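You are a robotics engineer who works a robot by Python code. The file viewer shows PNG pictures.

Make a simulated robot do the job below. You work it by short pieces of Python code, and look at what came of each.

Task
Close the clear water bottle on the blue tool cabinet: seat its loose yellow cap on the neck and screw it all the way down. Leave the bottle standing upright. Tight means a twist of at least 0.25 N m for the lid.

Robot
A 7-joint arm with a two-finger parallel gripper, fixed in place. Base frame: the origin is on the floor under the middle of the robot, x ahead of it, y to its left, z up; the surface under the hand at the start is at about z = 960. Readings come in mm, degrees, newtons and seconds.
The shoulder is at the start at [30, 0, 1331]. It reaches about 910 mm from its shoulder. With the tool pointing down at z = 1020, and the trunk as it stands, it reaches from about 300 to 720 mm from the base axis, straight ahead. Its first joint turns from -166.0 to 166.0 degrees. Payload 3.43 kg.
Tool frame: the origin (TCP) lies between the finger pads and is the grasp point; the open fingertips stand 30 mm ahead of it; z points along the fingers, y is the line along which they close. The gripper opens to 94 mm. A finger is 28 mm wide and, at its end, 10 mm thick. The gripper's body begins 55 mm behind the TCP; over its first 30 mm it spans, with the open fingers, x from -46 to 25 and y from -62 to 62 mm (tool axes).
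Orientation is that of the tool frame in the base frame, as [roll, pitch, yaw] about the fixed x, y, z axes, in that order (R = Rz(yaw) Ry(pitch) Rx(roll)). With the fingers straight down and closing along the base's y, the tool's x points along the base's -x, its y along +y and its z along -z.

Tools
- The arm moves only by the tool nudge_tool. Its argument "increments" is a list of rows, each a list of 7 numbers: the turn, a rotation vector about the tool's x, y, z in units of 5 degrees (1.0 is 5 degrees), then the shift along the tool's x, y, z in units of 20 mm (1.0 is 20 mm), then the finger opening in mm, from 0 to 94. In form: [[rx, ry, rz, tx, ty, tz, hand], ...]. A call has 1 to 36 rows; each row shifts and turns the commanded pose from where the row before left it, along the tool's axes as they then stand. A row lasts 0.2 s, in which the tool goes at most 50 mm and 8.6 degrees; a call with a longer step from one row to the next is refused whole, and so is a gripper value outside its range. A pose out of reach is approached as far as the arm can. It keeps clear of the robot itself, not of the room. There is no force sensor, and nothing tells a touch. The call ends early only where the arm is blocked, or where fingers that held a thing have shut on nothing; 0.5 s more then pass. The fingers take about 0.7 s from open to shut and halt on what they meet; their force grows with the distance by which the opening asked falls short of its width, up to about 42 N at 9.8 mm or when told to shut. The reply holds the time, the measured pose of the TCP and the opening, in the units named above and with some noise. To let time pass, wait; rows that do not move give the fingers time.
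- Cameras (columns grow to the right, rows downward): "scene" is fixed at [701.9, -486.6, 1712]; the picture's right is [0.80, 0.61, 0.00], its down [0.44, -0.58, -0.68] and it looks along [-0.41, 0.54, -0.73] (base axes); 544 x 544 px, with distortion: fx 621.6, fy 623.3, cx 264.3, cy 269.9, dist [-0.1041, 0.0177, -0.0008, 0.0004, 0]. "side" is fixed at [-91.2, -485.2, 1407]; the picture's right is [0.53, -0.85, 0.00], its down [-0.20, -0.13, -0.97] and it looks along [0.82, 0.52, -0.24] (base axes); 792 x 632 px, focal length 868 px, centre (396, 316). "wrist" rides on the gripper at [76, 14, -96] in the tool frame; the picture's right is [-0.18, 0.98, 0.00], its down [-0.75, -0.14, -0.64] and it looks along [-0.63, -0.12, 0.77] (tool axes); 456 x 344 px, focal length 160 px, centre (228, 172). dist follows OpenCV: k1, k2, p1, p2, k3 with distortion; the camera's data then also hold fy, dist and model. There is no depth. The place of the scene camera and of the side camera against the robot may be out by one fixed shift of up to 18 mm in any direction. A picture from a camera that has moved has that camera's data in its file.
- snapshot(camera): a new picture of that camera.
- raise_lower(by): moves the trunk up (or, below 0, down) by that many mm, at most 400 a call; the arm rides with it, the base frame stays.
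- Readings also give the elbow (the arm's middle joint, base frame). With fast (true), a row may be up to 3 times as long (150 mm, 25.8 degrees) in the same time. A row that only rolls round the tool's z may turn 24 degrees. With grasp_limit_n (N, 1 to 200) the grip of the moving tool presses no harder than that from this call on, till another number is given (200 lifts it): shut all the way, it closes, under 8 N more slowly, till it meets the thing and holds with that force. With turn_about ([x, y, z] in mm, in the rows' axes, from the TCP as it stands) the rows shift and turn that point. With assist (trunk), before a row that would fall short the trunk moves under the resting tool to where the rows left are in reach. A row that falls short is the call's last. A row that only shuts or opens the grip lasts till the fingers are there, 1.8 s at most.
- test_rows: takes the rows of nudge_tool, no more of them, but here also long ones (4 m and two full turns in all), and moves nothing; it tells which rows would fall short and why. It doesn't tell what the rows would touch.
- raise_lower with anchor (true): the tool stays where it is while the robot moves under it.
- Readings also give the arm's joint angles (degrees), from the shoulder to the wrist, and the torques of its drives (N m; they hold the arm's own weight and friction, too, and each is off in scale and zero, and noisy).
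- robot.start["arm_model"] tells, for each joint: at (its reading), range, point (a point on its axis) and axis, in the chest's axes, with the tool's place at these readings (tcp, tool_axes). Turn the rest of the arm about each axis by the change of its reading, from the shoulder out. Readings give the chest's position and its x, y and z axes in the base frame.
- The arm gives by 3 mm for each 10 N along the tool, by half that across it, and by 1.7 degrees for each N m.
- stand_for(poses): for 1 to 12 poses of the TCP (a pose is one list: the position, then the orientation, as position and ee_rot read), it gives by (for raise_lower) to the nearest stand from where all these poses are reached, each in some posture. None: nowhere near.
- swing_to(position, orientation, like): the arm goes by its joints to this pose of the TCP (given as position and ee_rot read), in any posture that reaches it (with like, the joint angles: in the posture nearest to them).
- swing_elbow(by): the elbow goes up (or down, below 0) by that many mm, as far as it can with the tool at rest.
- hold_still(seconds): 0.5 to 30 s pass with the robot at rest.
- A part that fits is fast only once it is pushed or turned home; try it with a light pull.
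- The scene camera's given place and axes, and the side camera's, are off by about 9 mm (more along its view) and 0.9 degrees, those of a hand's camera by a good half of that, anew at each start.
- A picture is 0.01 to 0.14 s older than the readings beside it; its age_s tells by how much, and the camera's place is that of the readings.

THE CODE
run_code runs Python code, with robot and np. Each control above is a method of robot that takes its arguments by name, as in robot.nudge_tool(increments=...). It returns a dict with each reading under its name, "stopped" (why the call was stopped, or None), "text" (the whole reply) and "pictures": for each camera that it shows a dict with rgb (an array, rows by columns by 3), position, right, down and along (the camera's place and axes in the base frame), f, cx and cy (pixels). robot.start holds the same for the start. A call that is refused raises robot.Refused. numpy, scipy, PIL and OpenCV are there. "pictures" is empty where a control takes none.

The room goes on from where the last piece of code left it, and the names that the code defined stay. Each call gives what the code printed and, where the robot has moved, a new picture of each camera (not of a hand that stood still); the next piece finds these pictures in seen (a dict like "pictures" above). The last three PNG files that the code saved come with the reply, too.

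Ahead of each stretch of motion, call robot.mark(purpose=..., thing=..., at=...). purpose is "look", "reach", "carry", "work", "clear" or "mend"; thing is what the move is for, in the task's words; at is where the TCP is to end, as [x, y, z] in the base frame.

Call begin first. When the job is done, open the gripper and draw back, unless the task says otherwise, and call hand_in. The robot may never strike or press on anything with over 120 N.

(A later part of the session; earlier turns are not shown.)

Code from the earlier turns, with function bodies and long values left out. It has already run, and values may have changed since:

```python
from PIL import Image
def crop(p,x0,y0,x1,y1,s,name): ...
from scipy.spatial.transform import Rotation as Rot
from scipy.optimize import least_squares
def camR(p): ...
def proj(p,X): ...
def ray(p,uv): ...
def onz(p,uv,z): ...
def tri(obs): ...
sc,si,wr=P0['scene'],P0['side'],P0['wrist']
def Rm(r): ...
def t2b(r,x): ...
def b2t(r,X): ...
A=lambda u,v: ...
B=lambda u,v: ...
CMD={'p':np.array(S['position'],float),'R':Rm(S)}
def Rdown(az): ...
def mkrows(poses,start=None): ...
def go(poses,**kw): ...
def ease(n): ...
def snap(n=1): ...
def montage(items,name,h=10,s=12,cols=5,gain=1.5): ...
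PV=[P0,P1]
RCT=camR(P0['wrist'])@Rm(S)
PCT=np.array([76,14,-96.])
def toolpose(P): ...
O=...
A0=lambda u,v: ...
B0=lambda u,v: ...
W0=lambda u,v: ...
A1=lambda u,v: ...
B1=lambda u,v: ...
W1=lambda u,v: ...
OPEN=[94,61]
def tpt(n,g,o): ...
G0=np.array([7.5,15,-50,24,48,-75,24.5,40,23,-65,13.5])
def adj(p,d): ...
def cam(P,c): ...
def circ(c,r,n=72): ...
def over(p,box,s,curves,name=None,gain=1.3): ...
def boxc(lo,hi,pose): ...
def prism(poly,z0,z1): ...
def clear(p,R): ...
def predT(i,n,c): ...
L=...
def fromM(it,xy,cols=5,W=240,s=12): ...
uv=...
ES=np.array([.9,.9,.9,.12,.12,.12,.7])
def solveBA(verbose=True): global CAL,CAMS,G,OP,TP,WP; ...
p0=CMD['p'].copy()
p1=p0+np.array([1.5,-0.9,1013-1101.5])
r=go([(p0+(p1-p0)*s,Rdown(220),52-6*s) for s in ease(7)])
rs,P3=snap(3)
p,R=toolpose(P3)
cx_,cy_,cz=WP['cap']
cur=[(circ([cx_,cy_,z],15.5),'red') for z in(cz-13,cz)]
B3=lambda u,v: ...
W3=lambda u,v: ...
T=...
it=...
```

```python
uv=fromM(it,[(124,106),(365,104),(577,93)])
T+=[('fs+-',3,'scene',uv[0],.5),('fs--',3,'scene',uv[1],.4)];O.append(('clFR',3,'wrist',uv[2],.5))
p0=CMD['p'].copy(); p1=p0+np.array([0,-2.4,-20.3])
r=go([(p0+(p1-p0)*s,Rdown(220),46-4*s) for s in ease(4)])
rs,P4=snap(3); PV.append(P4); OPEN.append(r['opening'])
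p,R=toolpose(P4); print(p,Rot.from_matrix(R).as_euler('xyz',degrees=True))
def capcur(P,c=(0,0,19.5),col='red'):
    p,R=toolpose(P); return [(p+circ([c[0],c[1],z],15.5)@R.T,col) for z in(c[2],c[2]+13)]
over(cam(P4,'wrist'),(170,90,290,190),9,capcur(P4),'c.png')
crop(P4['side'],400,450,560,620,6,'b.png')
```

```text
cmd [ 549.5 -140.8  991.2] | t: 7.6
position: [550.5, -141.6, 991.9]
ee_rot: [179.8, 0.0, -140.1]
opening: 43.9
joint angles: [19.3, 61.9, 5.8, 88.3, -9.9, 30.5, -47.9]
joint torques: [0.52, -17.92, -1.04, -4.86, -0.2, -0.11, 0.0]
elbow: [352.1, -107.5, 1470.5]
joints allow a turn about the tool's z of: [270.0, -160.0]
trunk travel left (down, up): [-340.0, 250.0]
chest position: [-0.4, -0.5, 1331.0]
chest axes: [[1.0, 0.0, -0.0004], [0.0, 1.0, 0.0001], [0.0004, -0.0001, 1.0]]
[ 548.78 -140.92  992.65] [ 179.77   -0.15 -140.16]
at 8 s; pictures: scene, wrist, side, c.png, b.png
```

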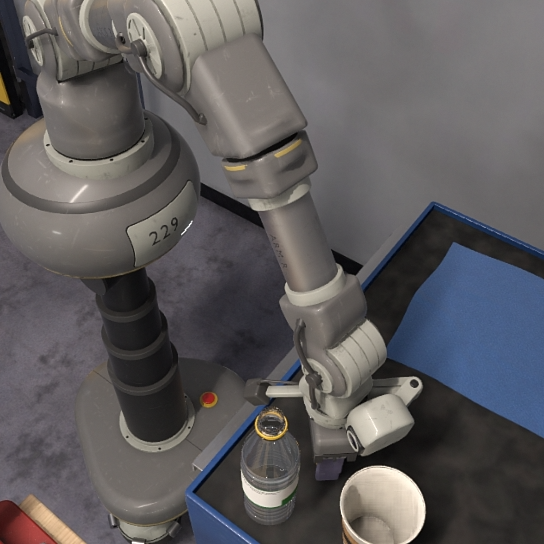

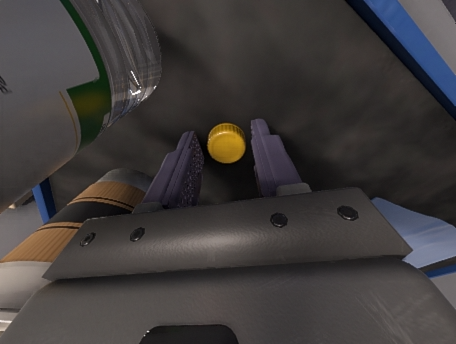

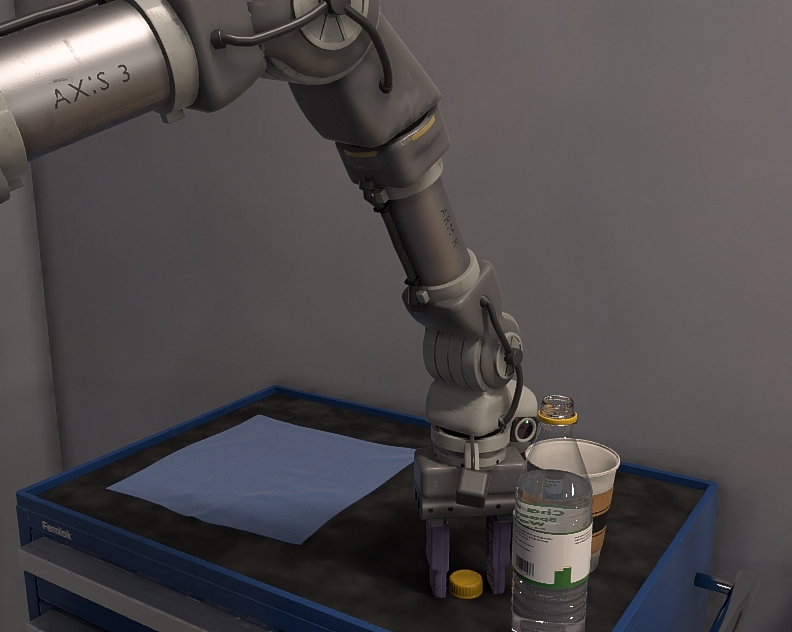

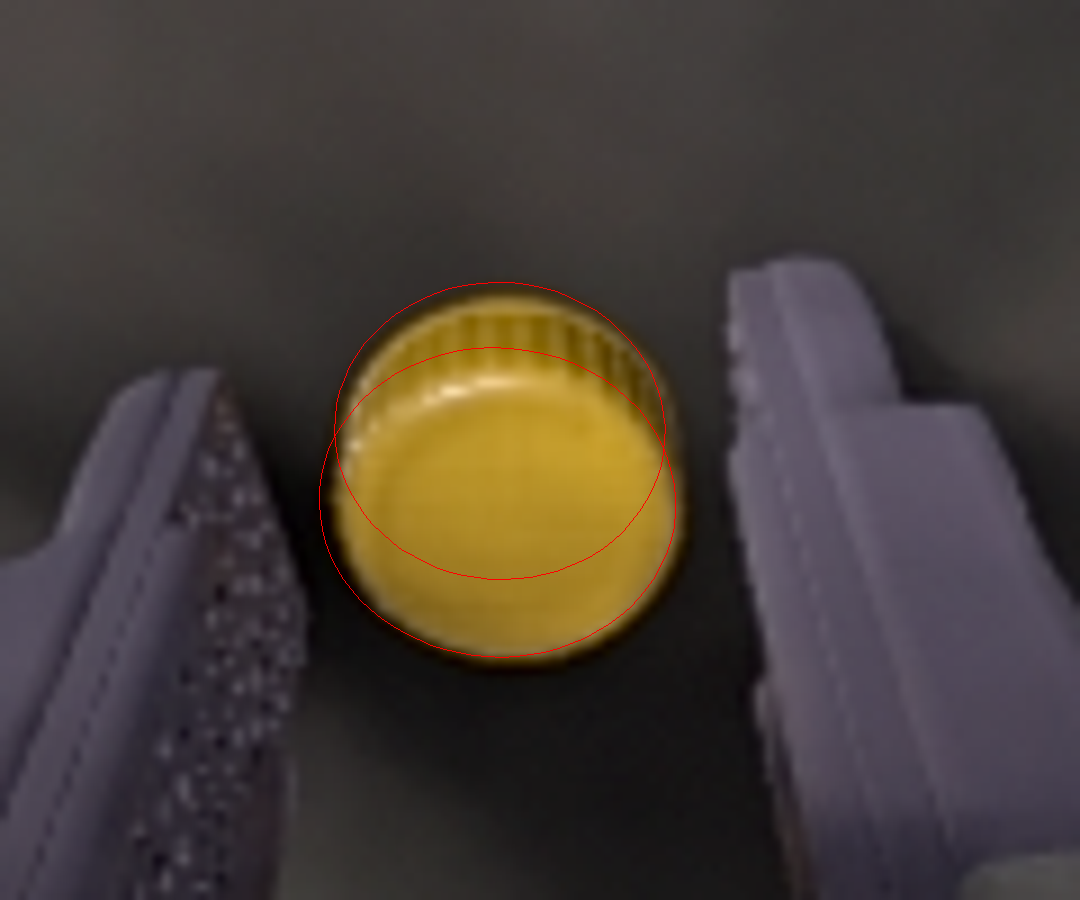

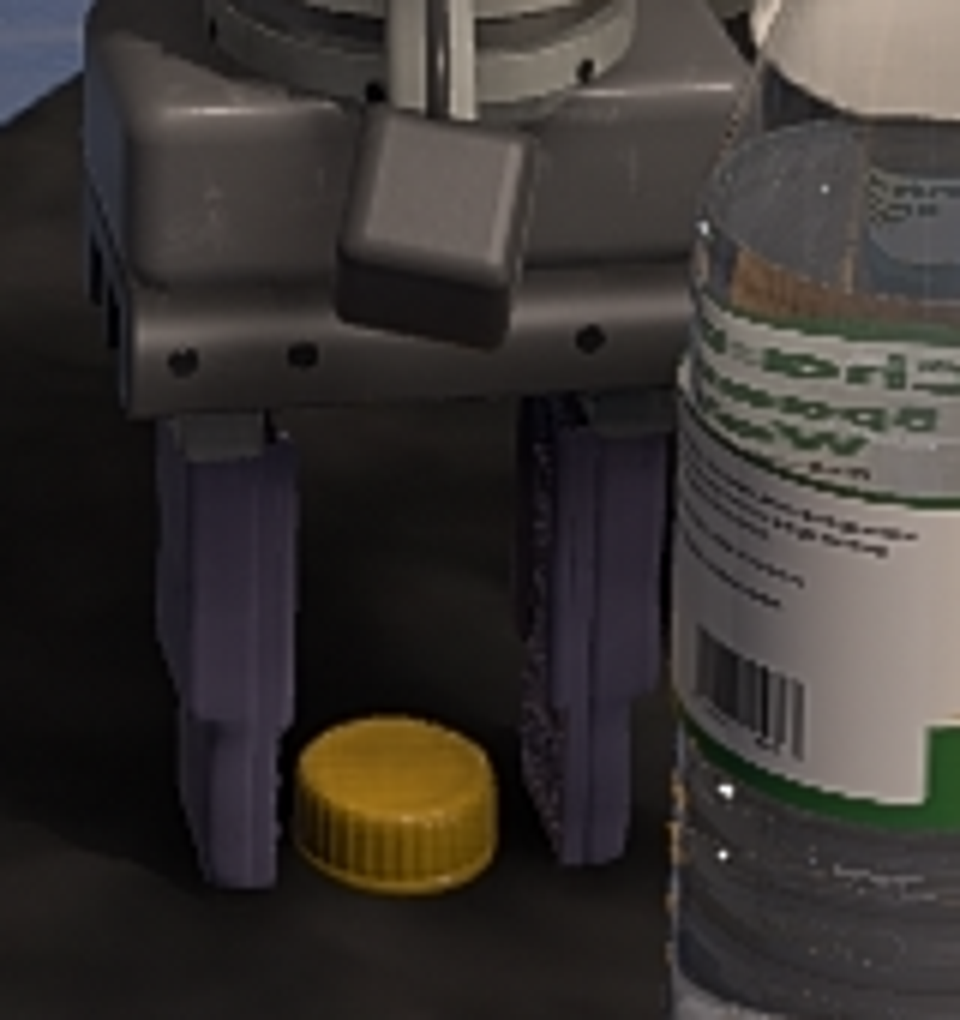

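```python
p1=CMD['p']+Rdown(220)@np.array([-0.5,0.8,0])
r=go([(p1,Rdown(220),0),(p1,Rdown(220),0),(p1,Rdown(220),0)])
rs,P5=snap(3)
over(cam(P5,'wrist'),(170,90,290,190),9,capcur(P5),'c.png')
crop(P5['side'],400,450,560,620,6,'b.png')
def sm(x): x=np.clip(x,0,1); return x*x*(3-2*x)
bx,by=WP['ring'][:2]
OFF=np.array([1.0,0.5,-1.6])  # command minus actual
p0=CMD['p'].copy(); pe=np.array([bx,by,1222.])+OFF
N=22; path=[]
for k in range(1,N+1):
    z=p0[2]+(1230-p0[2])*sm(k/15)+(pe[2]-1230)*sm((k-16)/6)
    xy=p0[:2]+(pe[:2]-p0[:2])*sm((k-10.5)/10.5)
    az=220+130*np.interp(k,np.arange(8,23),np.cumsum([0,3,6,8,8,8,8,8,8,8,8,8,8,6,3])/98)
    path.append((np.r_[xy,z],az))
for q,az in path: print(q,round(az),clear(q-OFF,Rdown(az)))
rows,_,_=mkrows([(q,Rdown(az),0) for q,az in path]+[(pe,Rdown(350-20*k),0) for k in range(1,1)])
print(robot.test_rows(increments=rows)['text'])
```

```text
cmd [ 549.37 -139.87  991.2 ] | t: 8.8
position: [548.4, -140.6, 991.4]
ee_rot: [179.7, -0.1, -140.1]
opening: 30.1
joint angles: [19.2, 61.9, 5.8, 88.4, -9.9, 30.4, -47.8]
joint torques: [0.48, -17.94, -0.84, -4.88, -0.17, -0.09, -0.01]
elbow: [352.1, -107.5, 1470.5]
joints allow a turn about the tool's z of: [270.0, -160.0]
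trunk travel left (down, up): [-340.0, 250.0]
chest position: [-0.5, -0.5, 1331.0]
chest axes: [[1.0, 0.0, -0.0003], [0.0, 1.0, 0.0001], [0.0003, -0.0001, 1.0]]
[ 549.37 -139.87  994.24] 220 {'body': [20, 20], 'house': [51, 10], 'cam': [20, 100], 'wrist': [20, 42]}
[ 549.37 -139.87 1002.8 ] 220 {'body': [20, 20], 'house': [51, 18], 'cam': [20, 101], 'wrist': [23, 49]}
[ 549.37 -139.87 1016.04] 220 {'body': [20, 19], 'house': [51, 32], 'cam': [20, 104], 'wrist': [27, 60]}
[ 549.37 -139.87 1033.09] 220 {'body': [20, 26], 'house': [55, 49], 'cam': [25, 111], 'wrist': [32, 76]}
[ 549.37 -139.87 1053.11] 220 {'body': [22, 42], 'house': [61, 69], 'cam': [31, 121], 'wrist': [36, 94]}
[ 549.37 -139.87 1075.26] 220 {'body': [29, 63], 'house': [66, 91], 'cam': [35, 135], 'wrist': [39, 116]}
[ 549.37 -139.87 1098.68] 220 {'body': [36, 85], 'house': [70, 114], 'cam': [40, 152], 'wrist': [51, 138]}
[ 549.37 -139.87 1122.52] 220 {'body': [38, 109], 'house': [78, 138], 'cam': [52, 170], 'wrist': [69, 162]}
[ 549.37 -139.87 1145.94] 224 {'body': [50, 132], 'house': [93, 162], 'cam': [68, 188], 'wrist': [89, 185]}
[ 549.37 -139.87 1168.09] 232 {'body': [69, 154], 'house': [112, 184], 'cam': [85, 204], 'wrist': [110, 207]}
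[ 549.23 -140.47 1188.11] 243 {'body': [88, 174], 'house': [131, 204], 'cam': [102, 218], 'wrist': [128, 227]}
[ 548.18 -144.96 1205.16] 253 {'body': [101, 191], 'house': [145, 221], 'cam': [119, 231], 'wrist': [144, 243]}
[ 546.29 -153.03 1218.4 ] 264 {'body': [109, 204], 'house': [154, 235], 'cam': [132, 242], 'wrist': [155, 256]}
[ 543.79 -163.71 1226.96] 274 {'body': [113, 212], 'house': [156, 244], 'cam': [141, 248], 'wrist': [162, 265]}
[ 540.9  -176.07 1230.  ] 285 {'body': [113, 215], 'house': [153, 248], 'cam': [144, 250], 'wrist': [165, 268]}
[ 537.84 -189.14 1230.  ] 296 {'body': [113, 215], 'house': [148, 249], 'cam': [144, 250], 'wrist': [165, 268]}
[ 534.83 -201.97 1229.29] 306 {'body': [112, 215], 'house': [145, 249], 'cam': [145, 249], 'wrist': [164, 267]}
[ 532.11 -213.61 1227.51] 317 {'body': [110, 213], 'house': [141, 249], 'cam': [145, 247], 'wrist': [162, 266]}
[ 529.89 -223.1  1225.2 ] 327 {'body': [108, 212], 'house': [139, 248], 'cam': [145, 244], 'wrist': [161, 264]}
[ 528.39 -229.5  1222.89] 338 {'body': [106, 211], 'house': [136, 248], 'cam': [144, 240], 'wrist': [159, 262]}
[ 527.84 -231.84 1221.11] 346 {'body': [104, 210], 'house': [135, 248], 'cam': [142, 237], 'wrist': [158, 261]}
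[ 527.84 -231.84 1220.4 ] 350 {'body': [103, 210], 'house': [134, 248], 'cam': [142, 236], 'wrist': [157, 260]}
every row is in reach
at 9 s; pictures: scene, wrist, side, c.png, b.png
```

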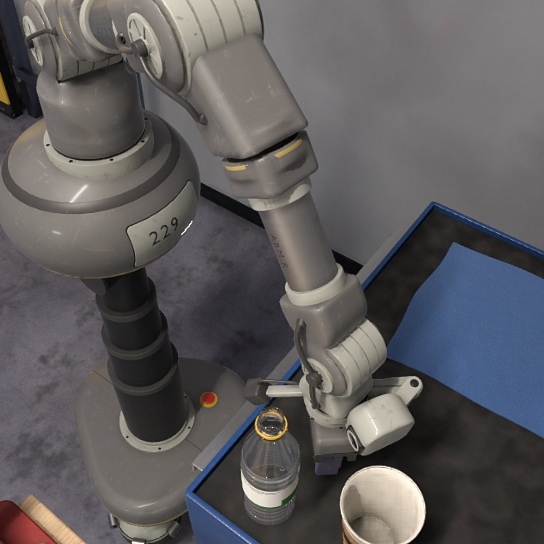

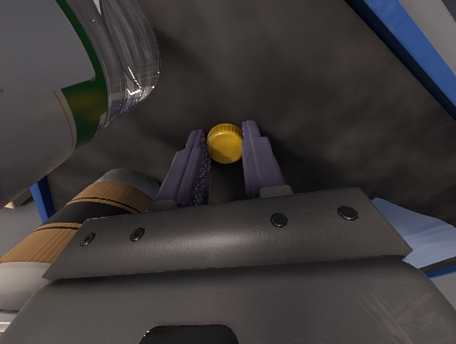

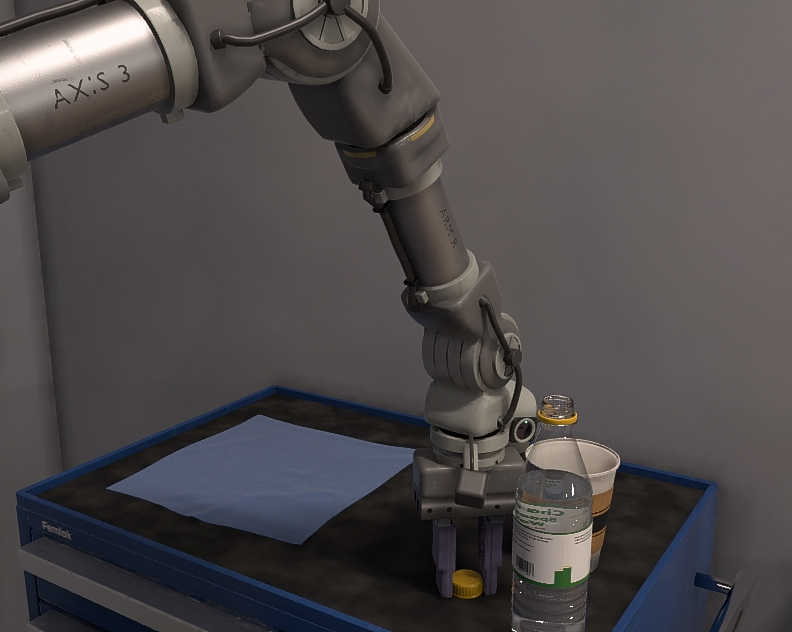

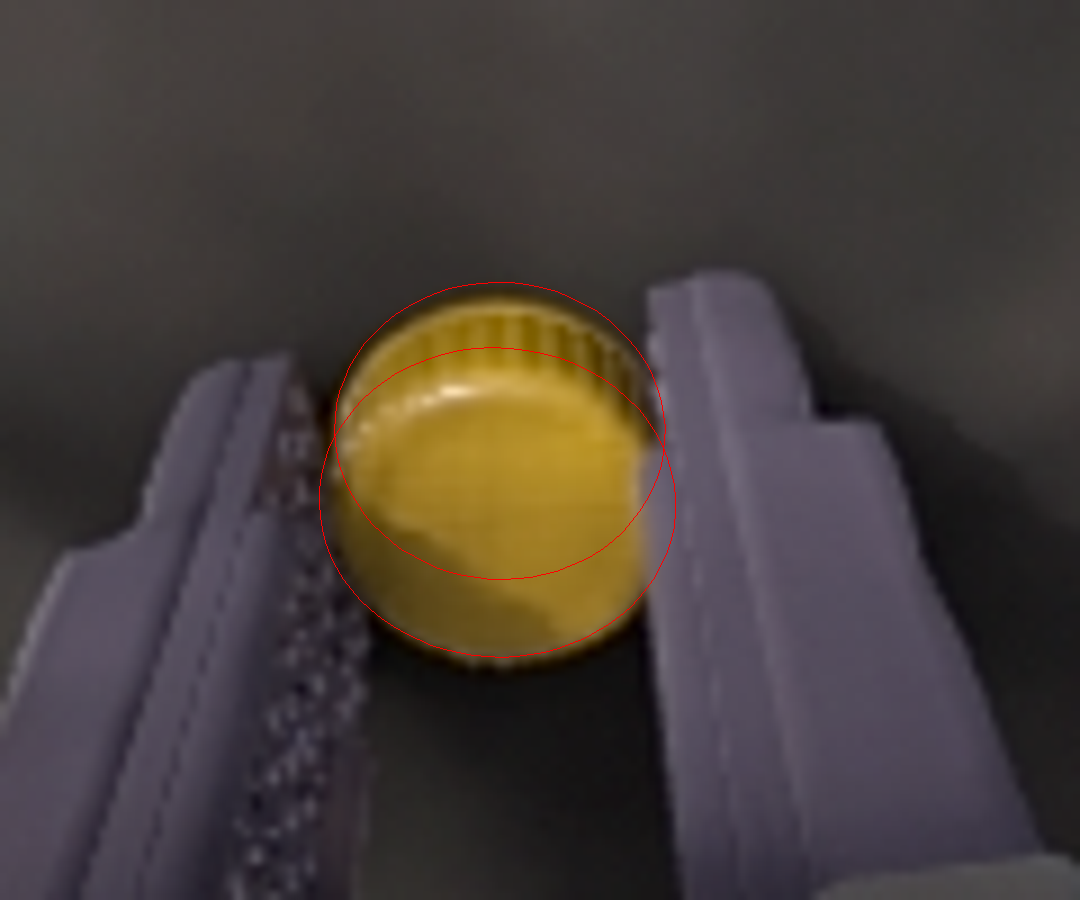

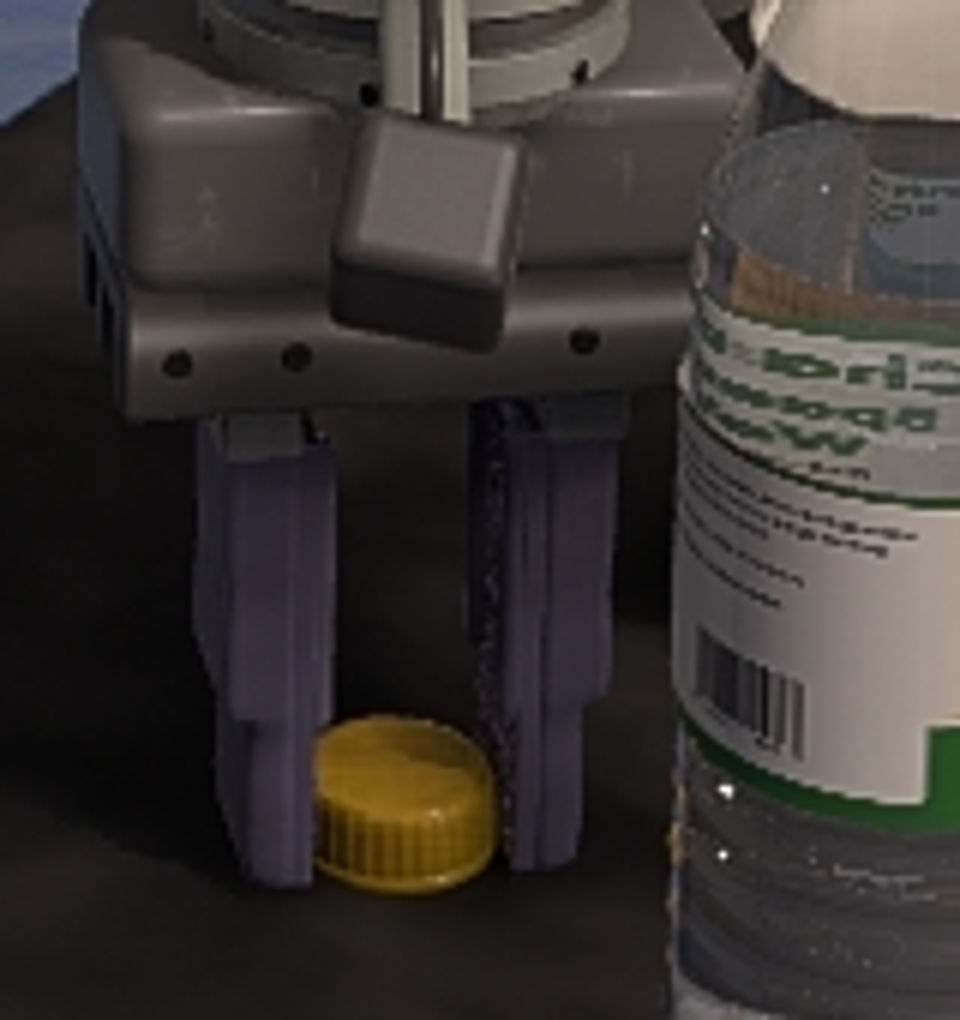

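```python
pe=np.array([bx,by,1217.])+OFF
w=np.array([0,2,5]+[8]*14+[6,3.5,1.5]); cw=np.cumsum(w)/w.sum(); N=6+len(w)-1; path=[]
for k in range(1,N+1):
    z=p0[2]+(1232-p0[2])*sm(k/13)+(pe[2]-1232)*sm((k-17)/(N-17))
    xy=p0[:2]+(pe[:2]-p0[:2])*sm((k-9)/(N-10))
    az=220+130*np.interp(k,np.arange(6,N+1),cw)
    path.append((np.r_[xy,z],az))
print(N,min(min(min(v) for v in clear(q-OFF,Rdown(az)).values()) for q,az in path[1:]))
robot.mark(purpose='carry',thing='yellow cap to the bottle neck',at=[float(bx),float(by),1198])
r=go([(q,Rdown(az),0) for q,az in path])
rs,P6=snap(4)
p,R=toolpose(P6); print(p,Rot.from_matrix(R).as_euler('xyz',degrees=True))
neck=[(circ([bx,by,z],r_),'cyan') for z,r_ in((1158.6,15.5),(1172.5,12.5))]
over(cam(P6,'wrist'),(170,90,290,190),9,capcur(P6)+neck,'c.png')
over(cam(P6,'side'),(490,270,630,440),6,capcur(P6)+neck,'b.png')
over(cam(P6,'scene'),(220,340,330,450),9,capcur(P6)+neck,'a.png')
```

```text
25 20
cmd [ 527.84 -231.84 1215.4 ] | t: 14.4
position: [529.5, -233.2, 1217.9]
ee_rot: [179.9, 0.1, -10.2]
opening: 30.1
joint angles: [53.1, 46.6, 44.1, 87.7, -35.5, 60.4, -169.8]
joint torques: [0.99, -15.73, 3.18, -5.53, -0.15, 0.05, 0.0]
elbow: [222.2, -210.6, 1562.0]
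joints allow a turn about the tool's z of: [360.0, -20.0]
trunk travel left (down, up): [-340.0, 250.0]
chest position: [-0.6, -0.5, 1330.9]
chest axes: [[1.0, 0.0, -0.0002], [0.0, 1.0, 0.0], [0.0002, 0.0, 1.0]]
[ 528.15 -233.77 1216.23] [-179.96   -0.14  -10.25]
at 14 s; pictures: scene, wrist, side, c.png, b.png, a.png
```

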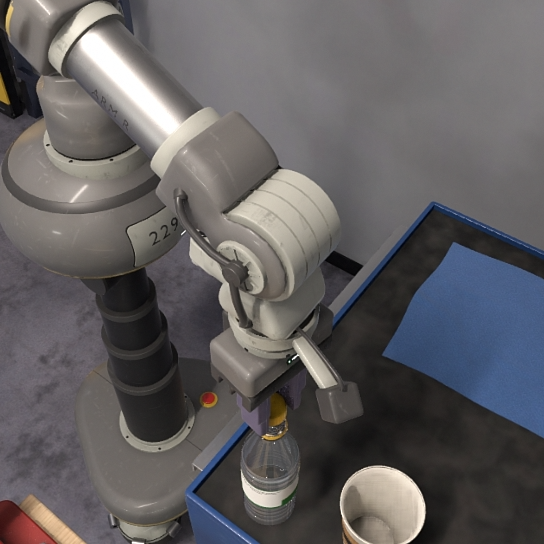

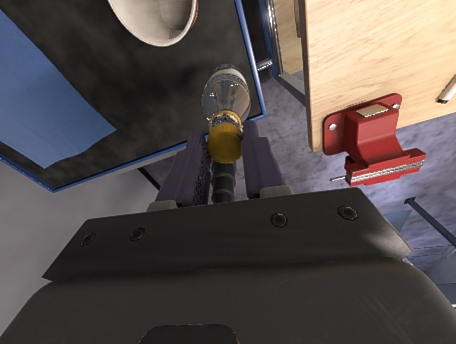

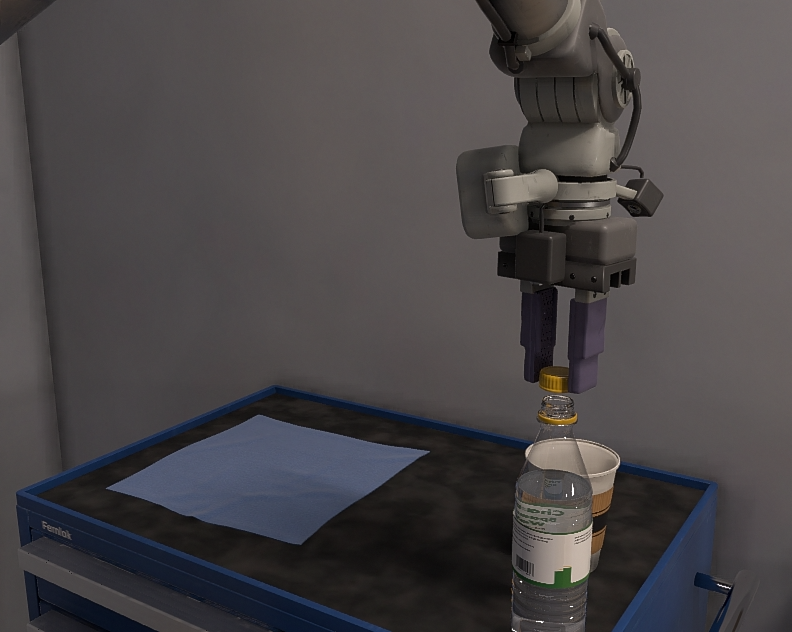

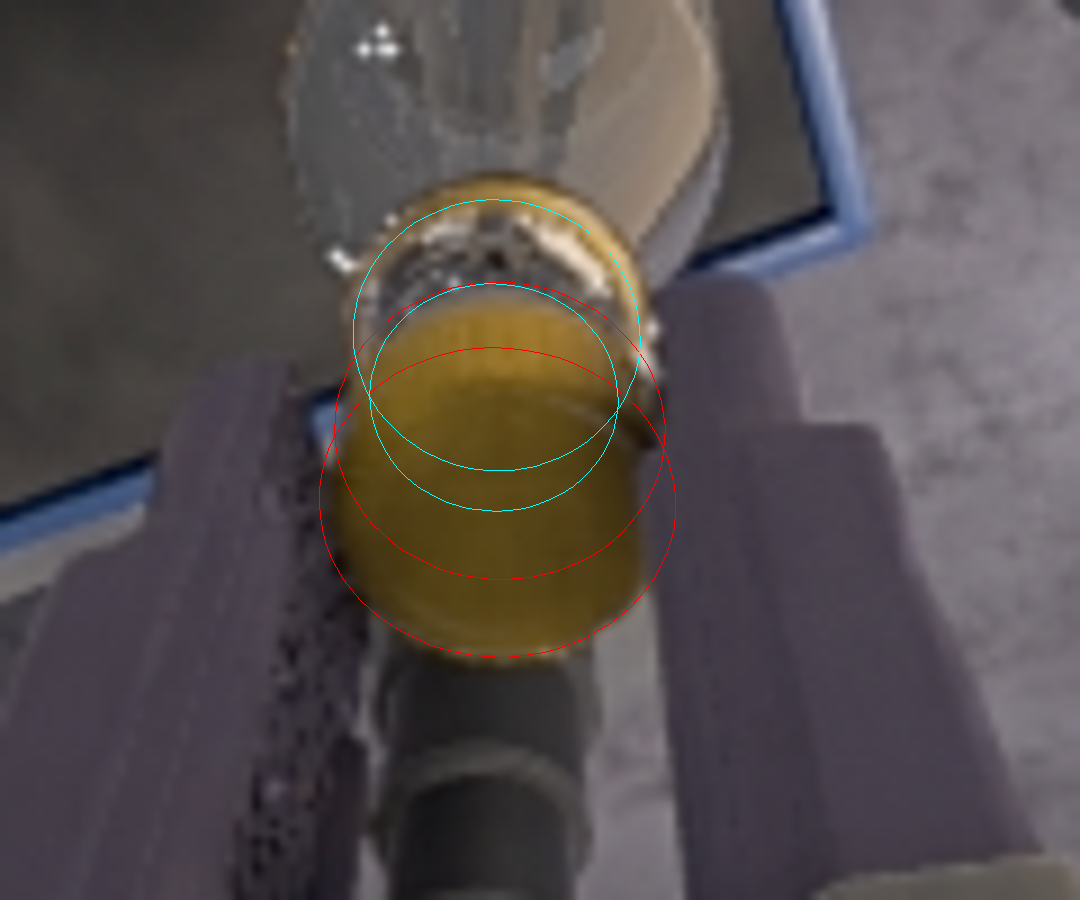

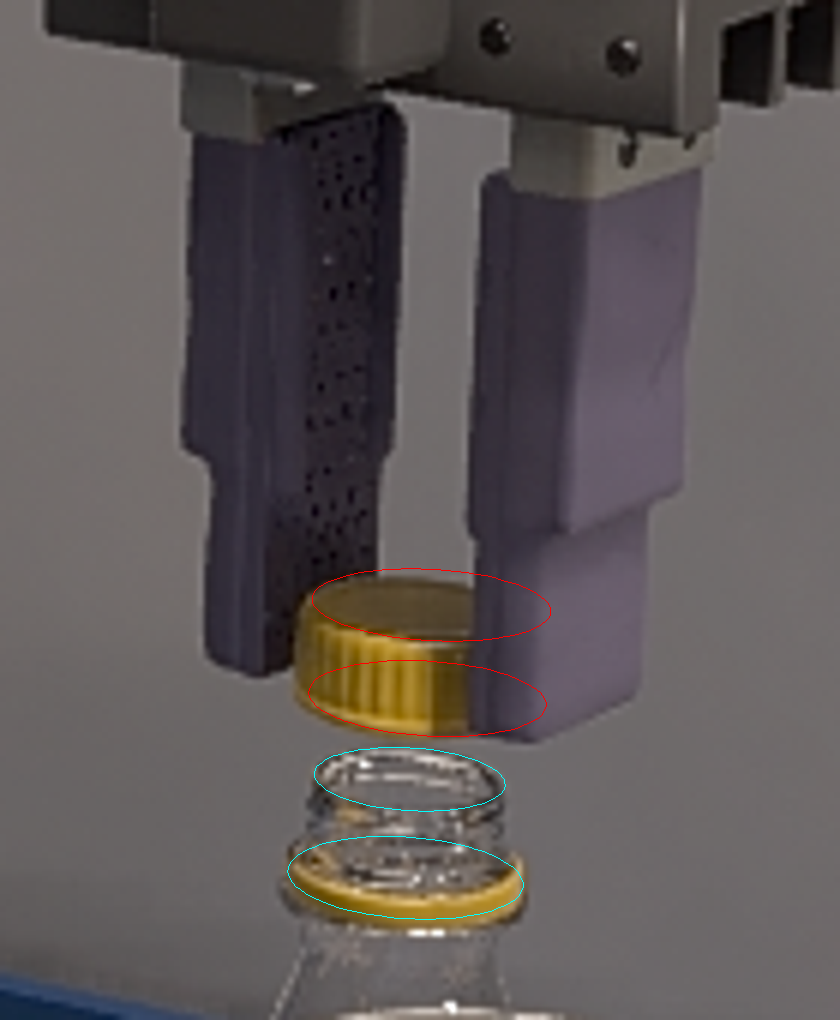

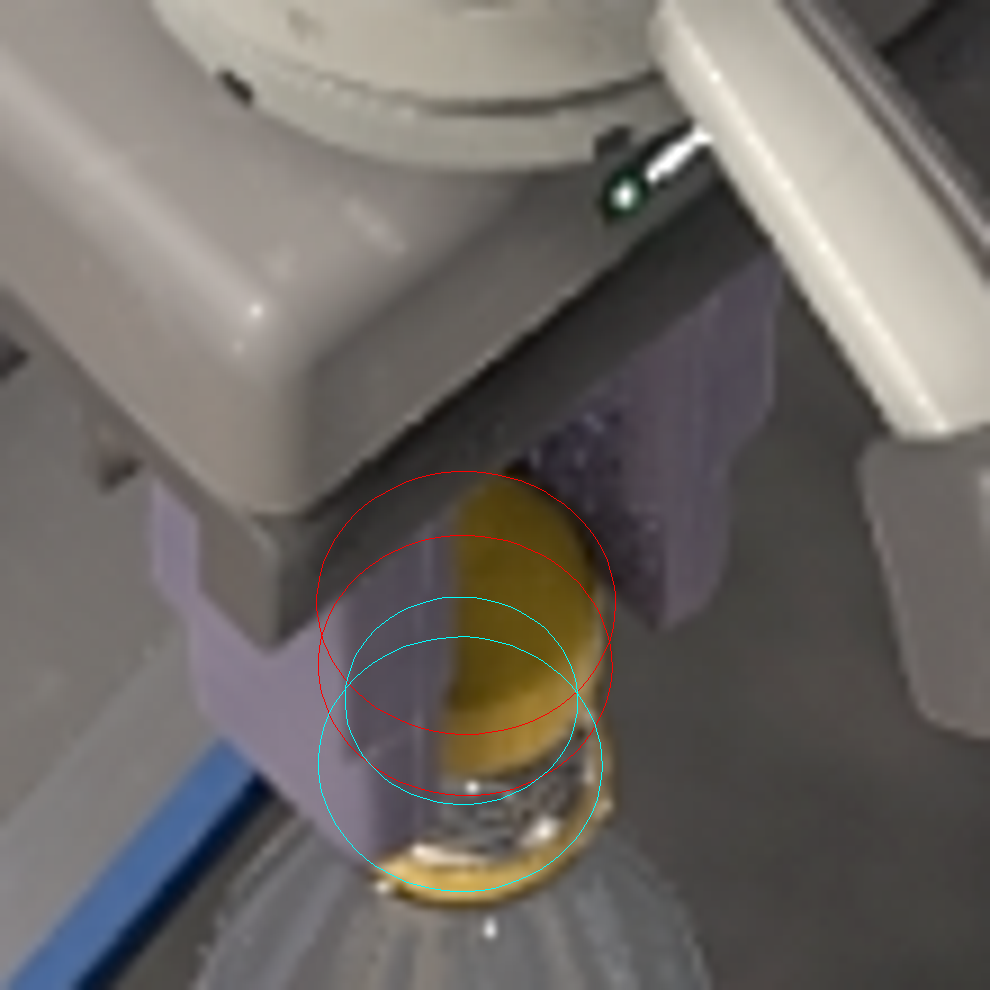

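```python
B4=lambda u,v:(4,'side',(400+u/6,450+v/6)); W4=lambda u,v:(4,'wrist',(170+u/9,90+v/9))
T+=[('so++',*B4(182,362),.4),('si++',*B4(302,354),.4),('si+-',*B4(591,339),.4),('ti++',*B4(277,887),.7),('ti+-',*B4(561,866),.7)]
O.append(('cap',*W4(509,511),.3))
PV.append(P6); OPEN.append(30.1)
L=[('si-+','side'),('so-+','side'),('ti--','side'),('ti-+','side'),('bt-+','side'),('bt++','side'),('bt++','scene'),('ti+-','scene'),('bt+-','scene'),('bt-+','scene')]
it=[(n+c,P6[c],predT(5,n,c)) for n,c in L]+[(n,P6['wrist'],proj(cam(P6,'wrist'),WP[n])[0]) for n in('clFR','clFL','cabFR','cabFL')]
montage(it,'a.png',gain=1.8)
```

```text
at 14 s; pictures: a.png
```

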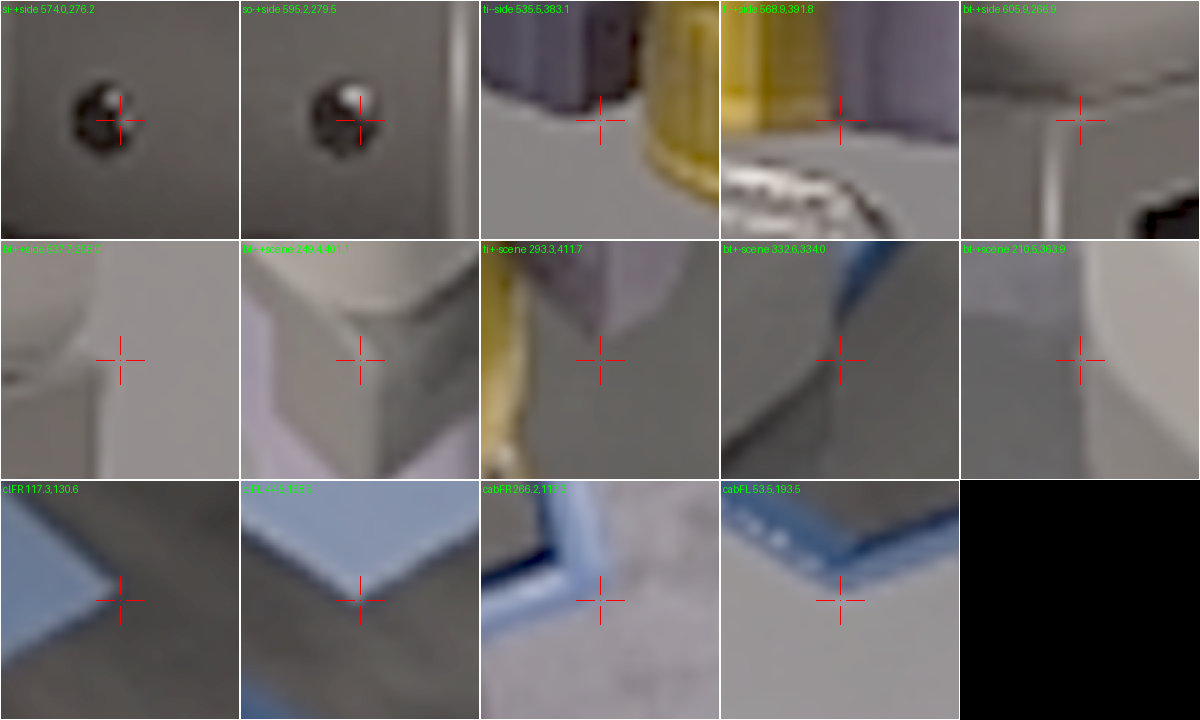

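```python
uv=fromM(it,[(105,120),(344,120),(585,115),(828,131),(1058,104),(104,362),(372,355),(603,345),None,None,(123,594),(360,603),(616,595),(840,596)])
for (n,c),u,s_ in zip(L,uv,[.4,.4,1,1,1,.8,.8,.8,1,1]):
    if u is not None: T.append((n,5,c,u,s_))
for n,u,s_ in zip(('clFR','clFL','cabFR','cabFL'),uv[10:],(.4,.4,.7,.7)): O.append((n,5,'wrist',u,s_))
solveBA()
from scipy.ndimage import map_coordinates
def yel(p):
    a=p['rgb'].astype(float); return (a[...,0]+a[...,1])/2-a[...,2]
def support(p,c,r_,h,angs,ax=np.eye(3),rt=None):
    X=np.concatenate([np.array(c)+circ([0,0,0],rt or r_,180)@ax.T,np.array(c)+circ([0,0,-1.],r_,180)@ax.T,np.array(c)+circ([0,0,-h],r_,180)@ax.T]); uv=proj(p,X)
    n=np.c_[np.cos(np.radians(angs)),np.sin(np.radians(angs))]; k=(uv@n.T).argmax(0); return uv[k],n
def edges(p,c,r_,h,angs,rt=None,w=3):
    uv,n=support(p,c,r_,h,angs,rt=rt); Y=yel(p); t=np.arange(-w,w+.01,.1); out=[]
    for a,b in zip(uv,n):
        tn=np.array([-b[1],b[0]]); v=0
        for o in(-1,0,1):
            q=a+o*tn+t[:,None]*b; v=v+map_coordinates(Y,[q[:,1]-.5,q[:,0]-.5],order=1)/3
        hi=v.max(); k=v.argmax(); lo=v[-5:].mean(); th=(hi+lo)/2; j=k+np.argmax(v[k:]<th); out.append(a@b+t[j])
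    return np.array(out)
def fitcyl(views,c0,r0,h0,rt=0,sr=.3,sh=.5,pr=True):
    x=np.r_[c0,r0,h0]
    for itn in range(3):
        E=[edges(p,x[:3],x[3],x[4],a,rt=x[3]-rt) for p,a in views]
        def f(x):
            r=[]
            for (p,a),e in zip(views,E):
                uv,n=support(p,x[:3],x[3],x[4],a,rt=x[3]-rt); r.append(((uv*n).sum(1)-e)/.4)
            return np.concatenate(r+[[(x[3]-r0)/sr,(x[4]-h0)/sh],(x[:3]-c0)/8])
        s=least_squares(f,x,loss='soft_l1',diff_step=1e-5); x=s.x
    if pr: print(x,'rms px',.4*np.sqrt(np.mean(s.fun**2)),'sd',np.sqrt(np.diag(np.linalg.inv(s.jac.T@s.jac))))
    return x
ar=np.arange
ringfit=fitcyl([(CAMS[1,'scene'],ar(-20,201,10)),(CAMS[1,'side'],ar(0,181,10)),(CAMS[5,'wrist'],ar(200,351,10))],WP['ring'],15.5,3.5)
ringfit2=fitcyl([(CAMS[1,'scene'],ar(-20,201,10)),(CAMS[1,'side'],ar(0,181,10))],WP['ring'],15.5,3.5)
cap0=fitcyl([(CAMS[1,'scene'],ar(0,360,10)),(CAMS[1,'side'],ar(0,360,10)),(CAMS[3,'wrist'],ar(0,360,10)),(CAMS[4,'wrist'],ar(0,360,10))],WP['cap'],15.5,13,rt=1,sr=1,sh=2)
c0=TP[5][0]+TP[5][1]@[-.5,0,19.5]
capfit=fitcyl([(CAMS[5,'scene'],np.r_[ar(-50,1,10),ar(50,91,10)]),(CAMS[5,'side'],ar(90,271,10)),(CAMS[5,'wrist'],np.r_[ar(50,181,10),ar(230,311,10)])],c0,cap0[3],cap0[4],rt=1,sr=.1,sh=.2)
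print('cap-ring',capfit[:3]-ringfit[:3],'cap in tool',(capfit[:3]-TP[5][0])@TP[5][1])
cur=[(circ(x[:3]-[0,0,h],x[3]),col) for x,col in((ringfit,'cyan'),(capfit,'red')) for h in (0,x[4])]
over(CAMS[5,'wrist'],(190,95,260,175),11,cur,'c.png');over(CAMS[5,'side'],(520,355,600,435),11,cur,'b.png');over(CAMS[5,'scene'],(240,380,310,450),12,cur,'a.png')
```

```text
{'scene': array([ 4.57, -6.3 ,  9.36,  0.36, -0.4 , -0.27]), 'side': array([-6.57, -1.11, -0.53,  0.55,  0.67, -0.08]), 'wrist': array([ 3.16,  4.03, 12.68,  0.18,  0.45, -0.04])}
[  7.53  15.85 -48.07  23.44  46.85 -73.81  23.76  39.16  21.51 -63.6
  13.43]
[[-0.52 -0.2  -0.26 -0.06  0.14 -0.01  0.89]
 [ 0.18 -0.91 -0.43 -0.01  0.01  0.03  1.34]
 [-0.26  0.26  0.01 -0.01 -0.07 -0.02  0.49]
 [ 0.14  0.46  1.07  0.1  -0.03 -0.02  0.64]
 [ 0.41 -0.64 -0.19  0.02  0.01  0.    0.16]
 [ 0.06  0.94 -0.07 -0.01  0.02 -0.01  0.4 ]]
cabBL [894.26 387.43 968.44] [10.07  9.71  6.15]
cabBR [ 891.57 -288.38  970.6 ] [3.65 1.36 2.03]
cabFL [438.27 384.15 969.88] [1.54 2.38 1.84]
cabFR [ 438.72 -287.98  968.56] [0.99 1.12 2.2 ]
cap [ 548.1  -140.83  973.45] [0.54 0.51 0.8 ]
clBL [798.08 334.79 959.81] [4.58 4.86 3.45]
clBR [810.85  51.84 961.64] [2.69 1.74 1.91]
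clFL [511.61 321.06 960.89] [1.22 1.68 1.3 ]
clFR [528.42  39.54 962.76] [0.69 0.83 0.94]
ring [ 526.97 -232.38 1158.56] [0.63 0.61 0.66]
rms 0.4911384887766065 tool [ 528.21 -232.82 1216.15] [-179.97   -0.12  -10.26]
[ 527.67 -232.43 1161.67   15.93    3.71] rms px 0.5119179011346828 sd [0.16 0.12 0.57 0.14 0.55]
[ 527.38 -232.69 1161.95   15.91    3.82] rms px 0.49893239396781963 sd [0.15 0.14 0.65 0.14 0.63]
[ 548.85 -140.65  973.62   14.93   13.75] rms px 0.37344551163441086 sd [0.1  0.08 0.23 0.08 0.3 ]
[ 526.57 -232.88 1196.92   14.97   13.5 ] rms px 0.39861844797321916 sd [0.13 0.13 0.18 0.08 0.25]
cap-ring [-1.1  -0.45 35.25] cap in tool [-1.65  0.36 19.23]
at 14 s; pictures: c.png, b.png, a.png
```

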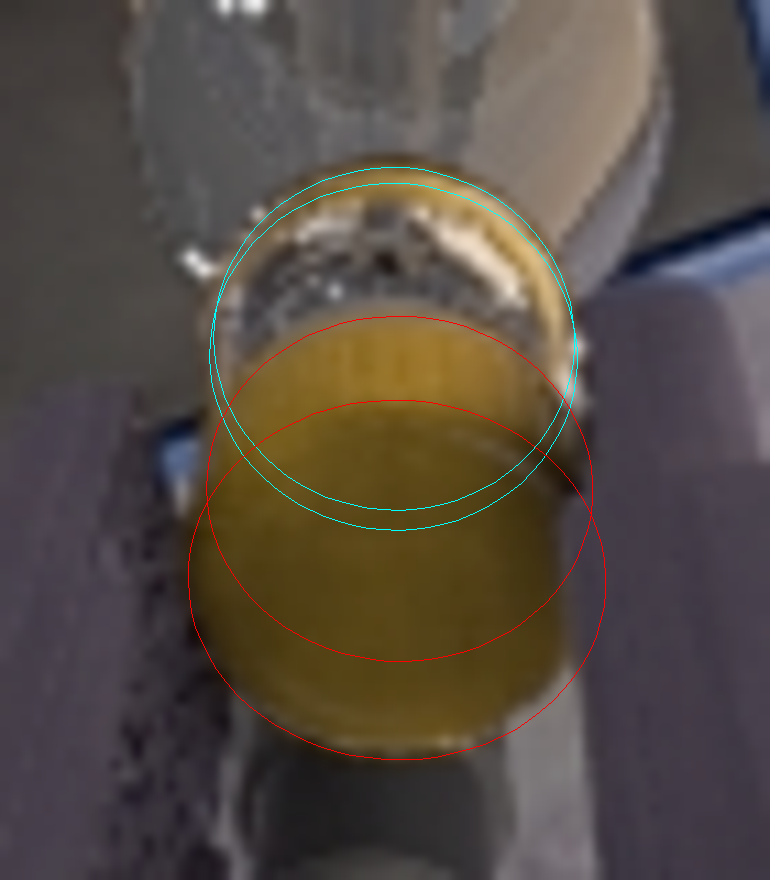

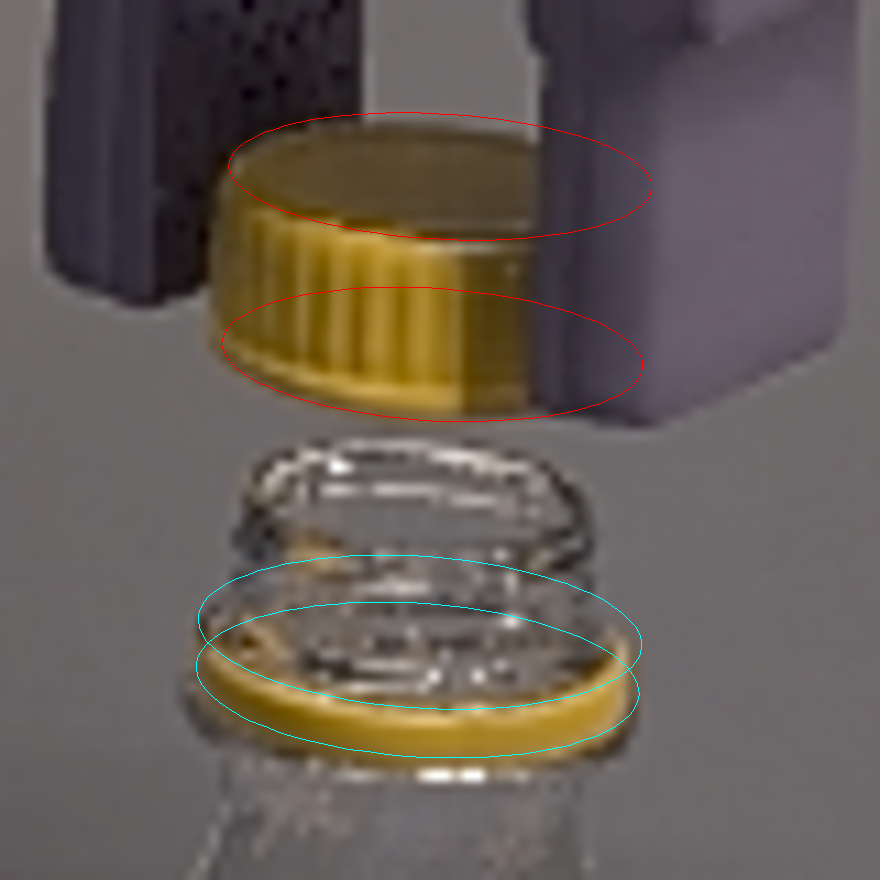

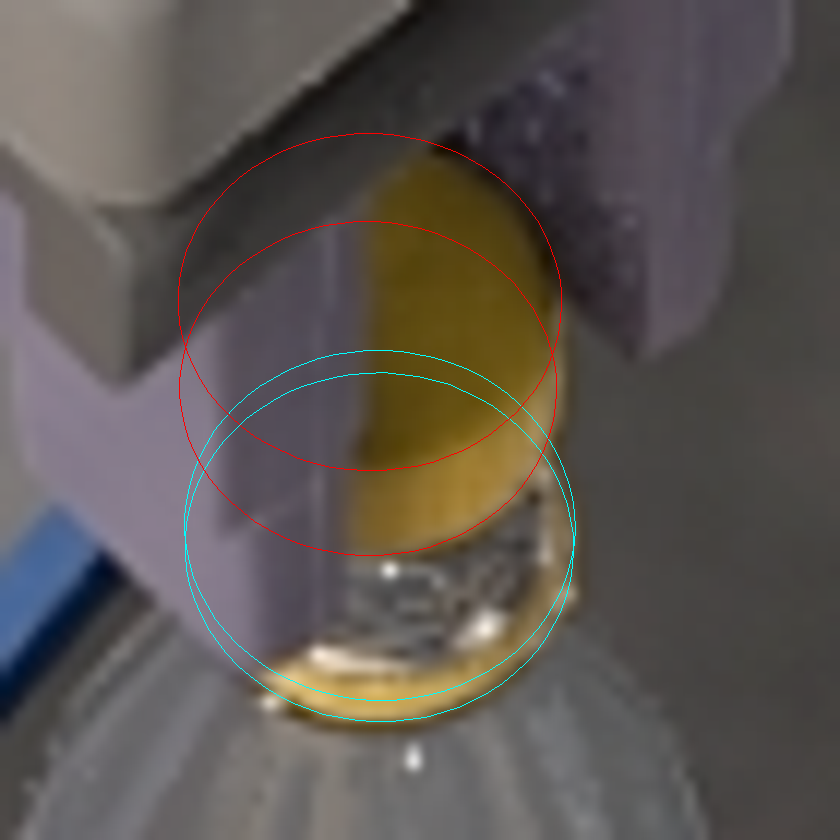

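```python
robot.mark(purpose='carry',thing='yellow cap onto the bottle neck',at=[529,-232.6,1196])
p0=CMD['p'].copy(); HOV=p0+[1.0,0.2,0]
r=go([(HOV+[0,0,-d],Rdown(350),0) for d in (2,5.5,9,12,14,15)])
def look(n=3,box=(500,335,620,455)):
    rs,P=snap(n); p,R=toolpose(P); print('tool',p,Rot.from_matrix(R).as_euler('xyz',degrees=True))
    cur=[(circ(ringfit[:3]-[0,0,ringfit[4]],ringfit[3]),'cyan')]
    a=over(cam(P,'side'),(520,365,600,445),8,cur); b=over(cam(P,'wrist'),(186,100,266,180),8,[]); c=over(cam(P,'scene'),(231,385,311,465),8,cur); d=over(cam(P,'side'),(473,465,633,625),4,[])
    im=Image.new('RGB',(1280,1280))
    for k,t in enumerate((a,b,c,d)): im.paste(t,((k%2)*640,(k//2)*640))
    im.save('a.png'); return P
P7=look()
```

```text
cmd [ 528.84 -231.64 1200.4 ] | t: 16.2
position: [530.0, -234.0, 1201.5]
ee_rot: [-179.9, -0.1, -10.4]
opening: 30.1
joint angles: [52.6, 47.9, 43.3, 87.9, -36.4, 58.9, -169.3]
joint torques: [1.1, -16.33, 3.32, -5.61, -0.19, 0.08, -0.04]
elbow: [227.8, -212.4, 1551.7]
joints allow a turn about the tool's z of: [360.0, -20.0]
trunk travel left (down, up): [-340.0, 250.0]
chest position: [-0.6, -0.5, 1330.9]
chest axes: [[1.0, 0.0, -0.0002], [0.0, 1.0, 0.0001], [0.0002, -0.0001, 1.0]]
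tool [ 531.13 -234.22 1201.49] [-179.89   -0.03  -10.34]
at 16 s; pictures: scene, wrist, side, a.png
```

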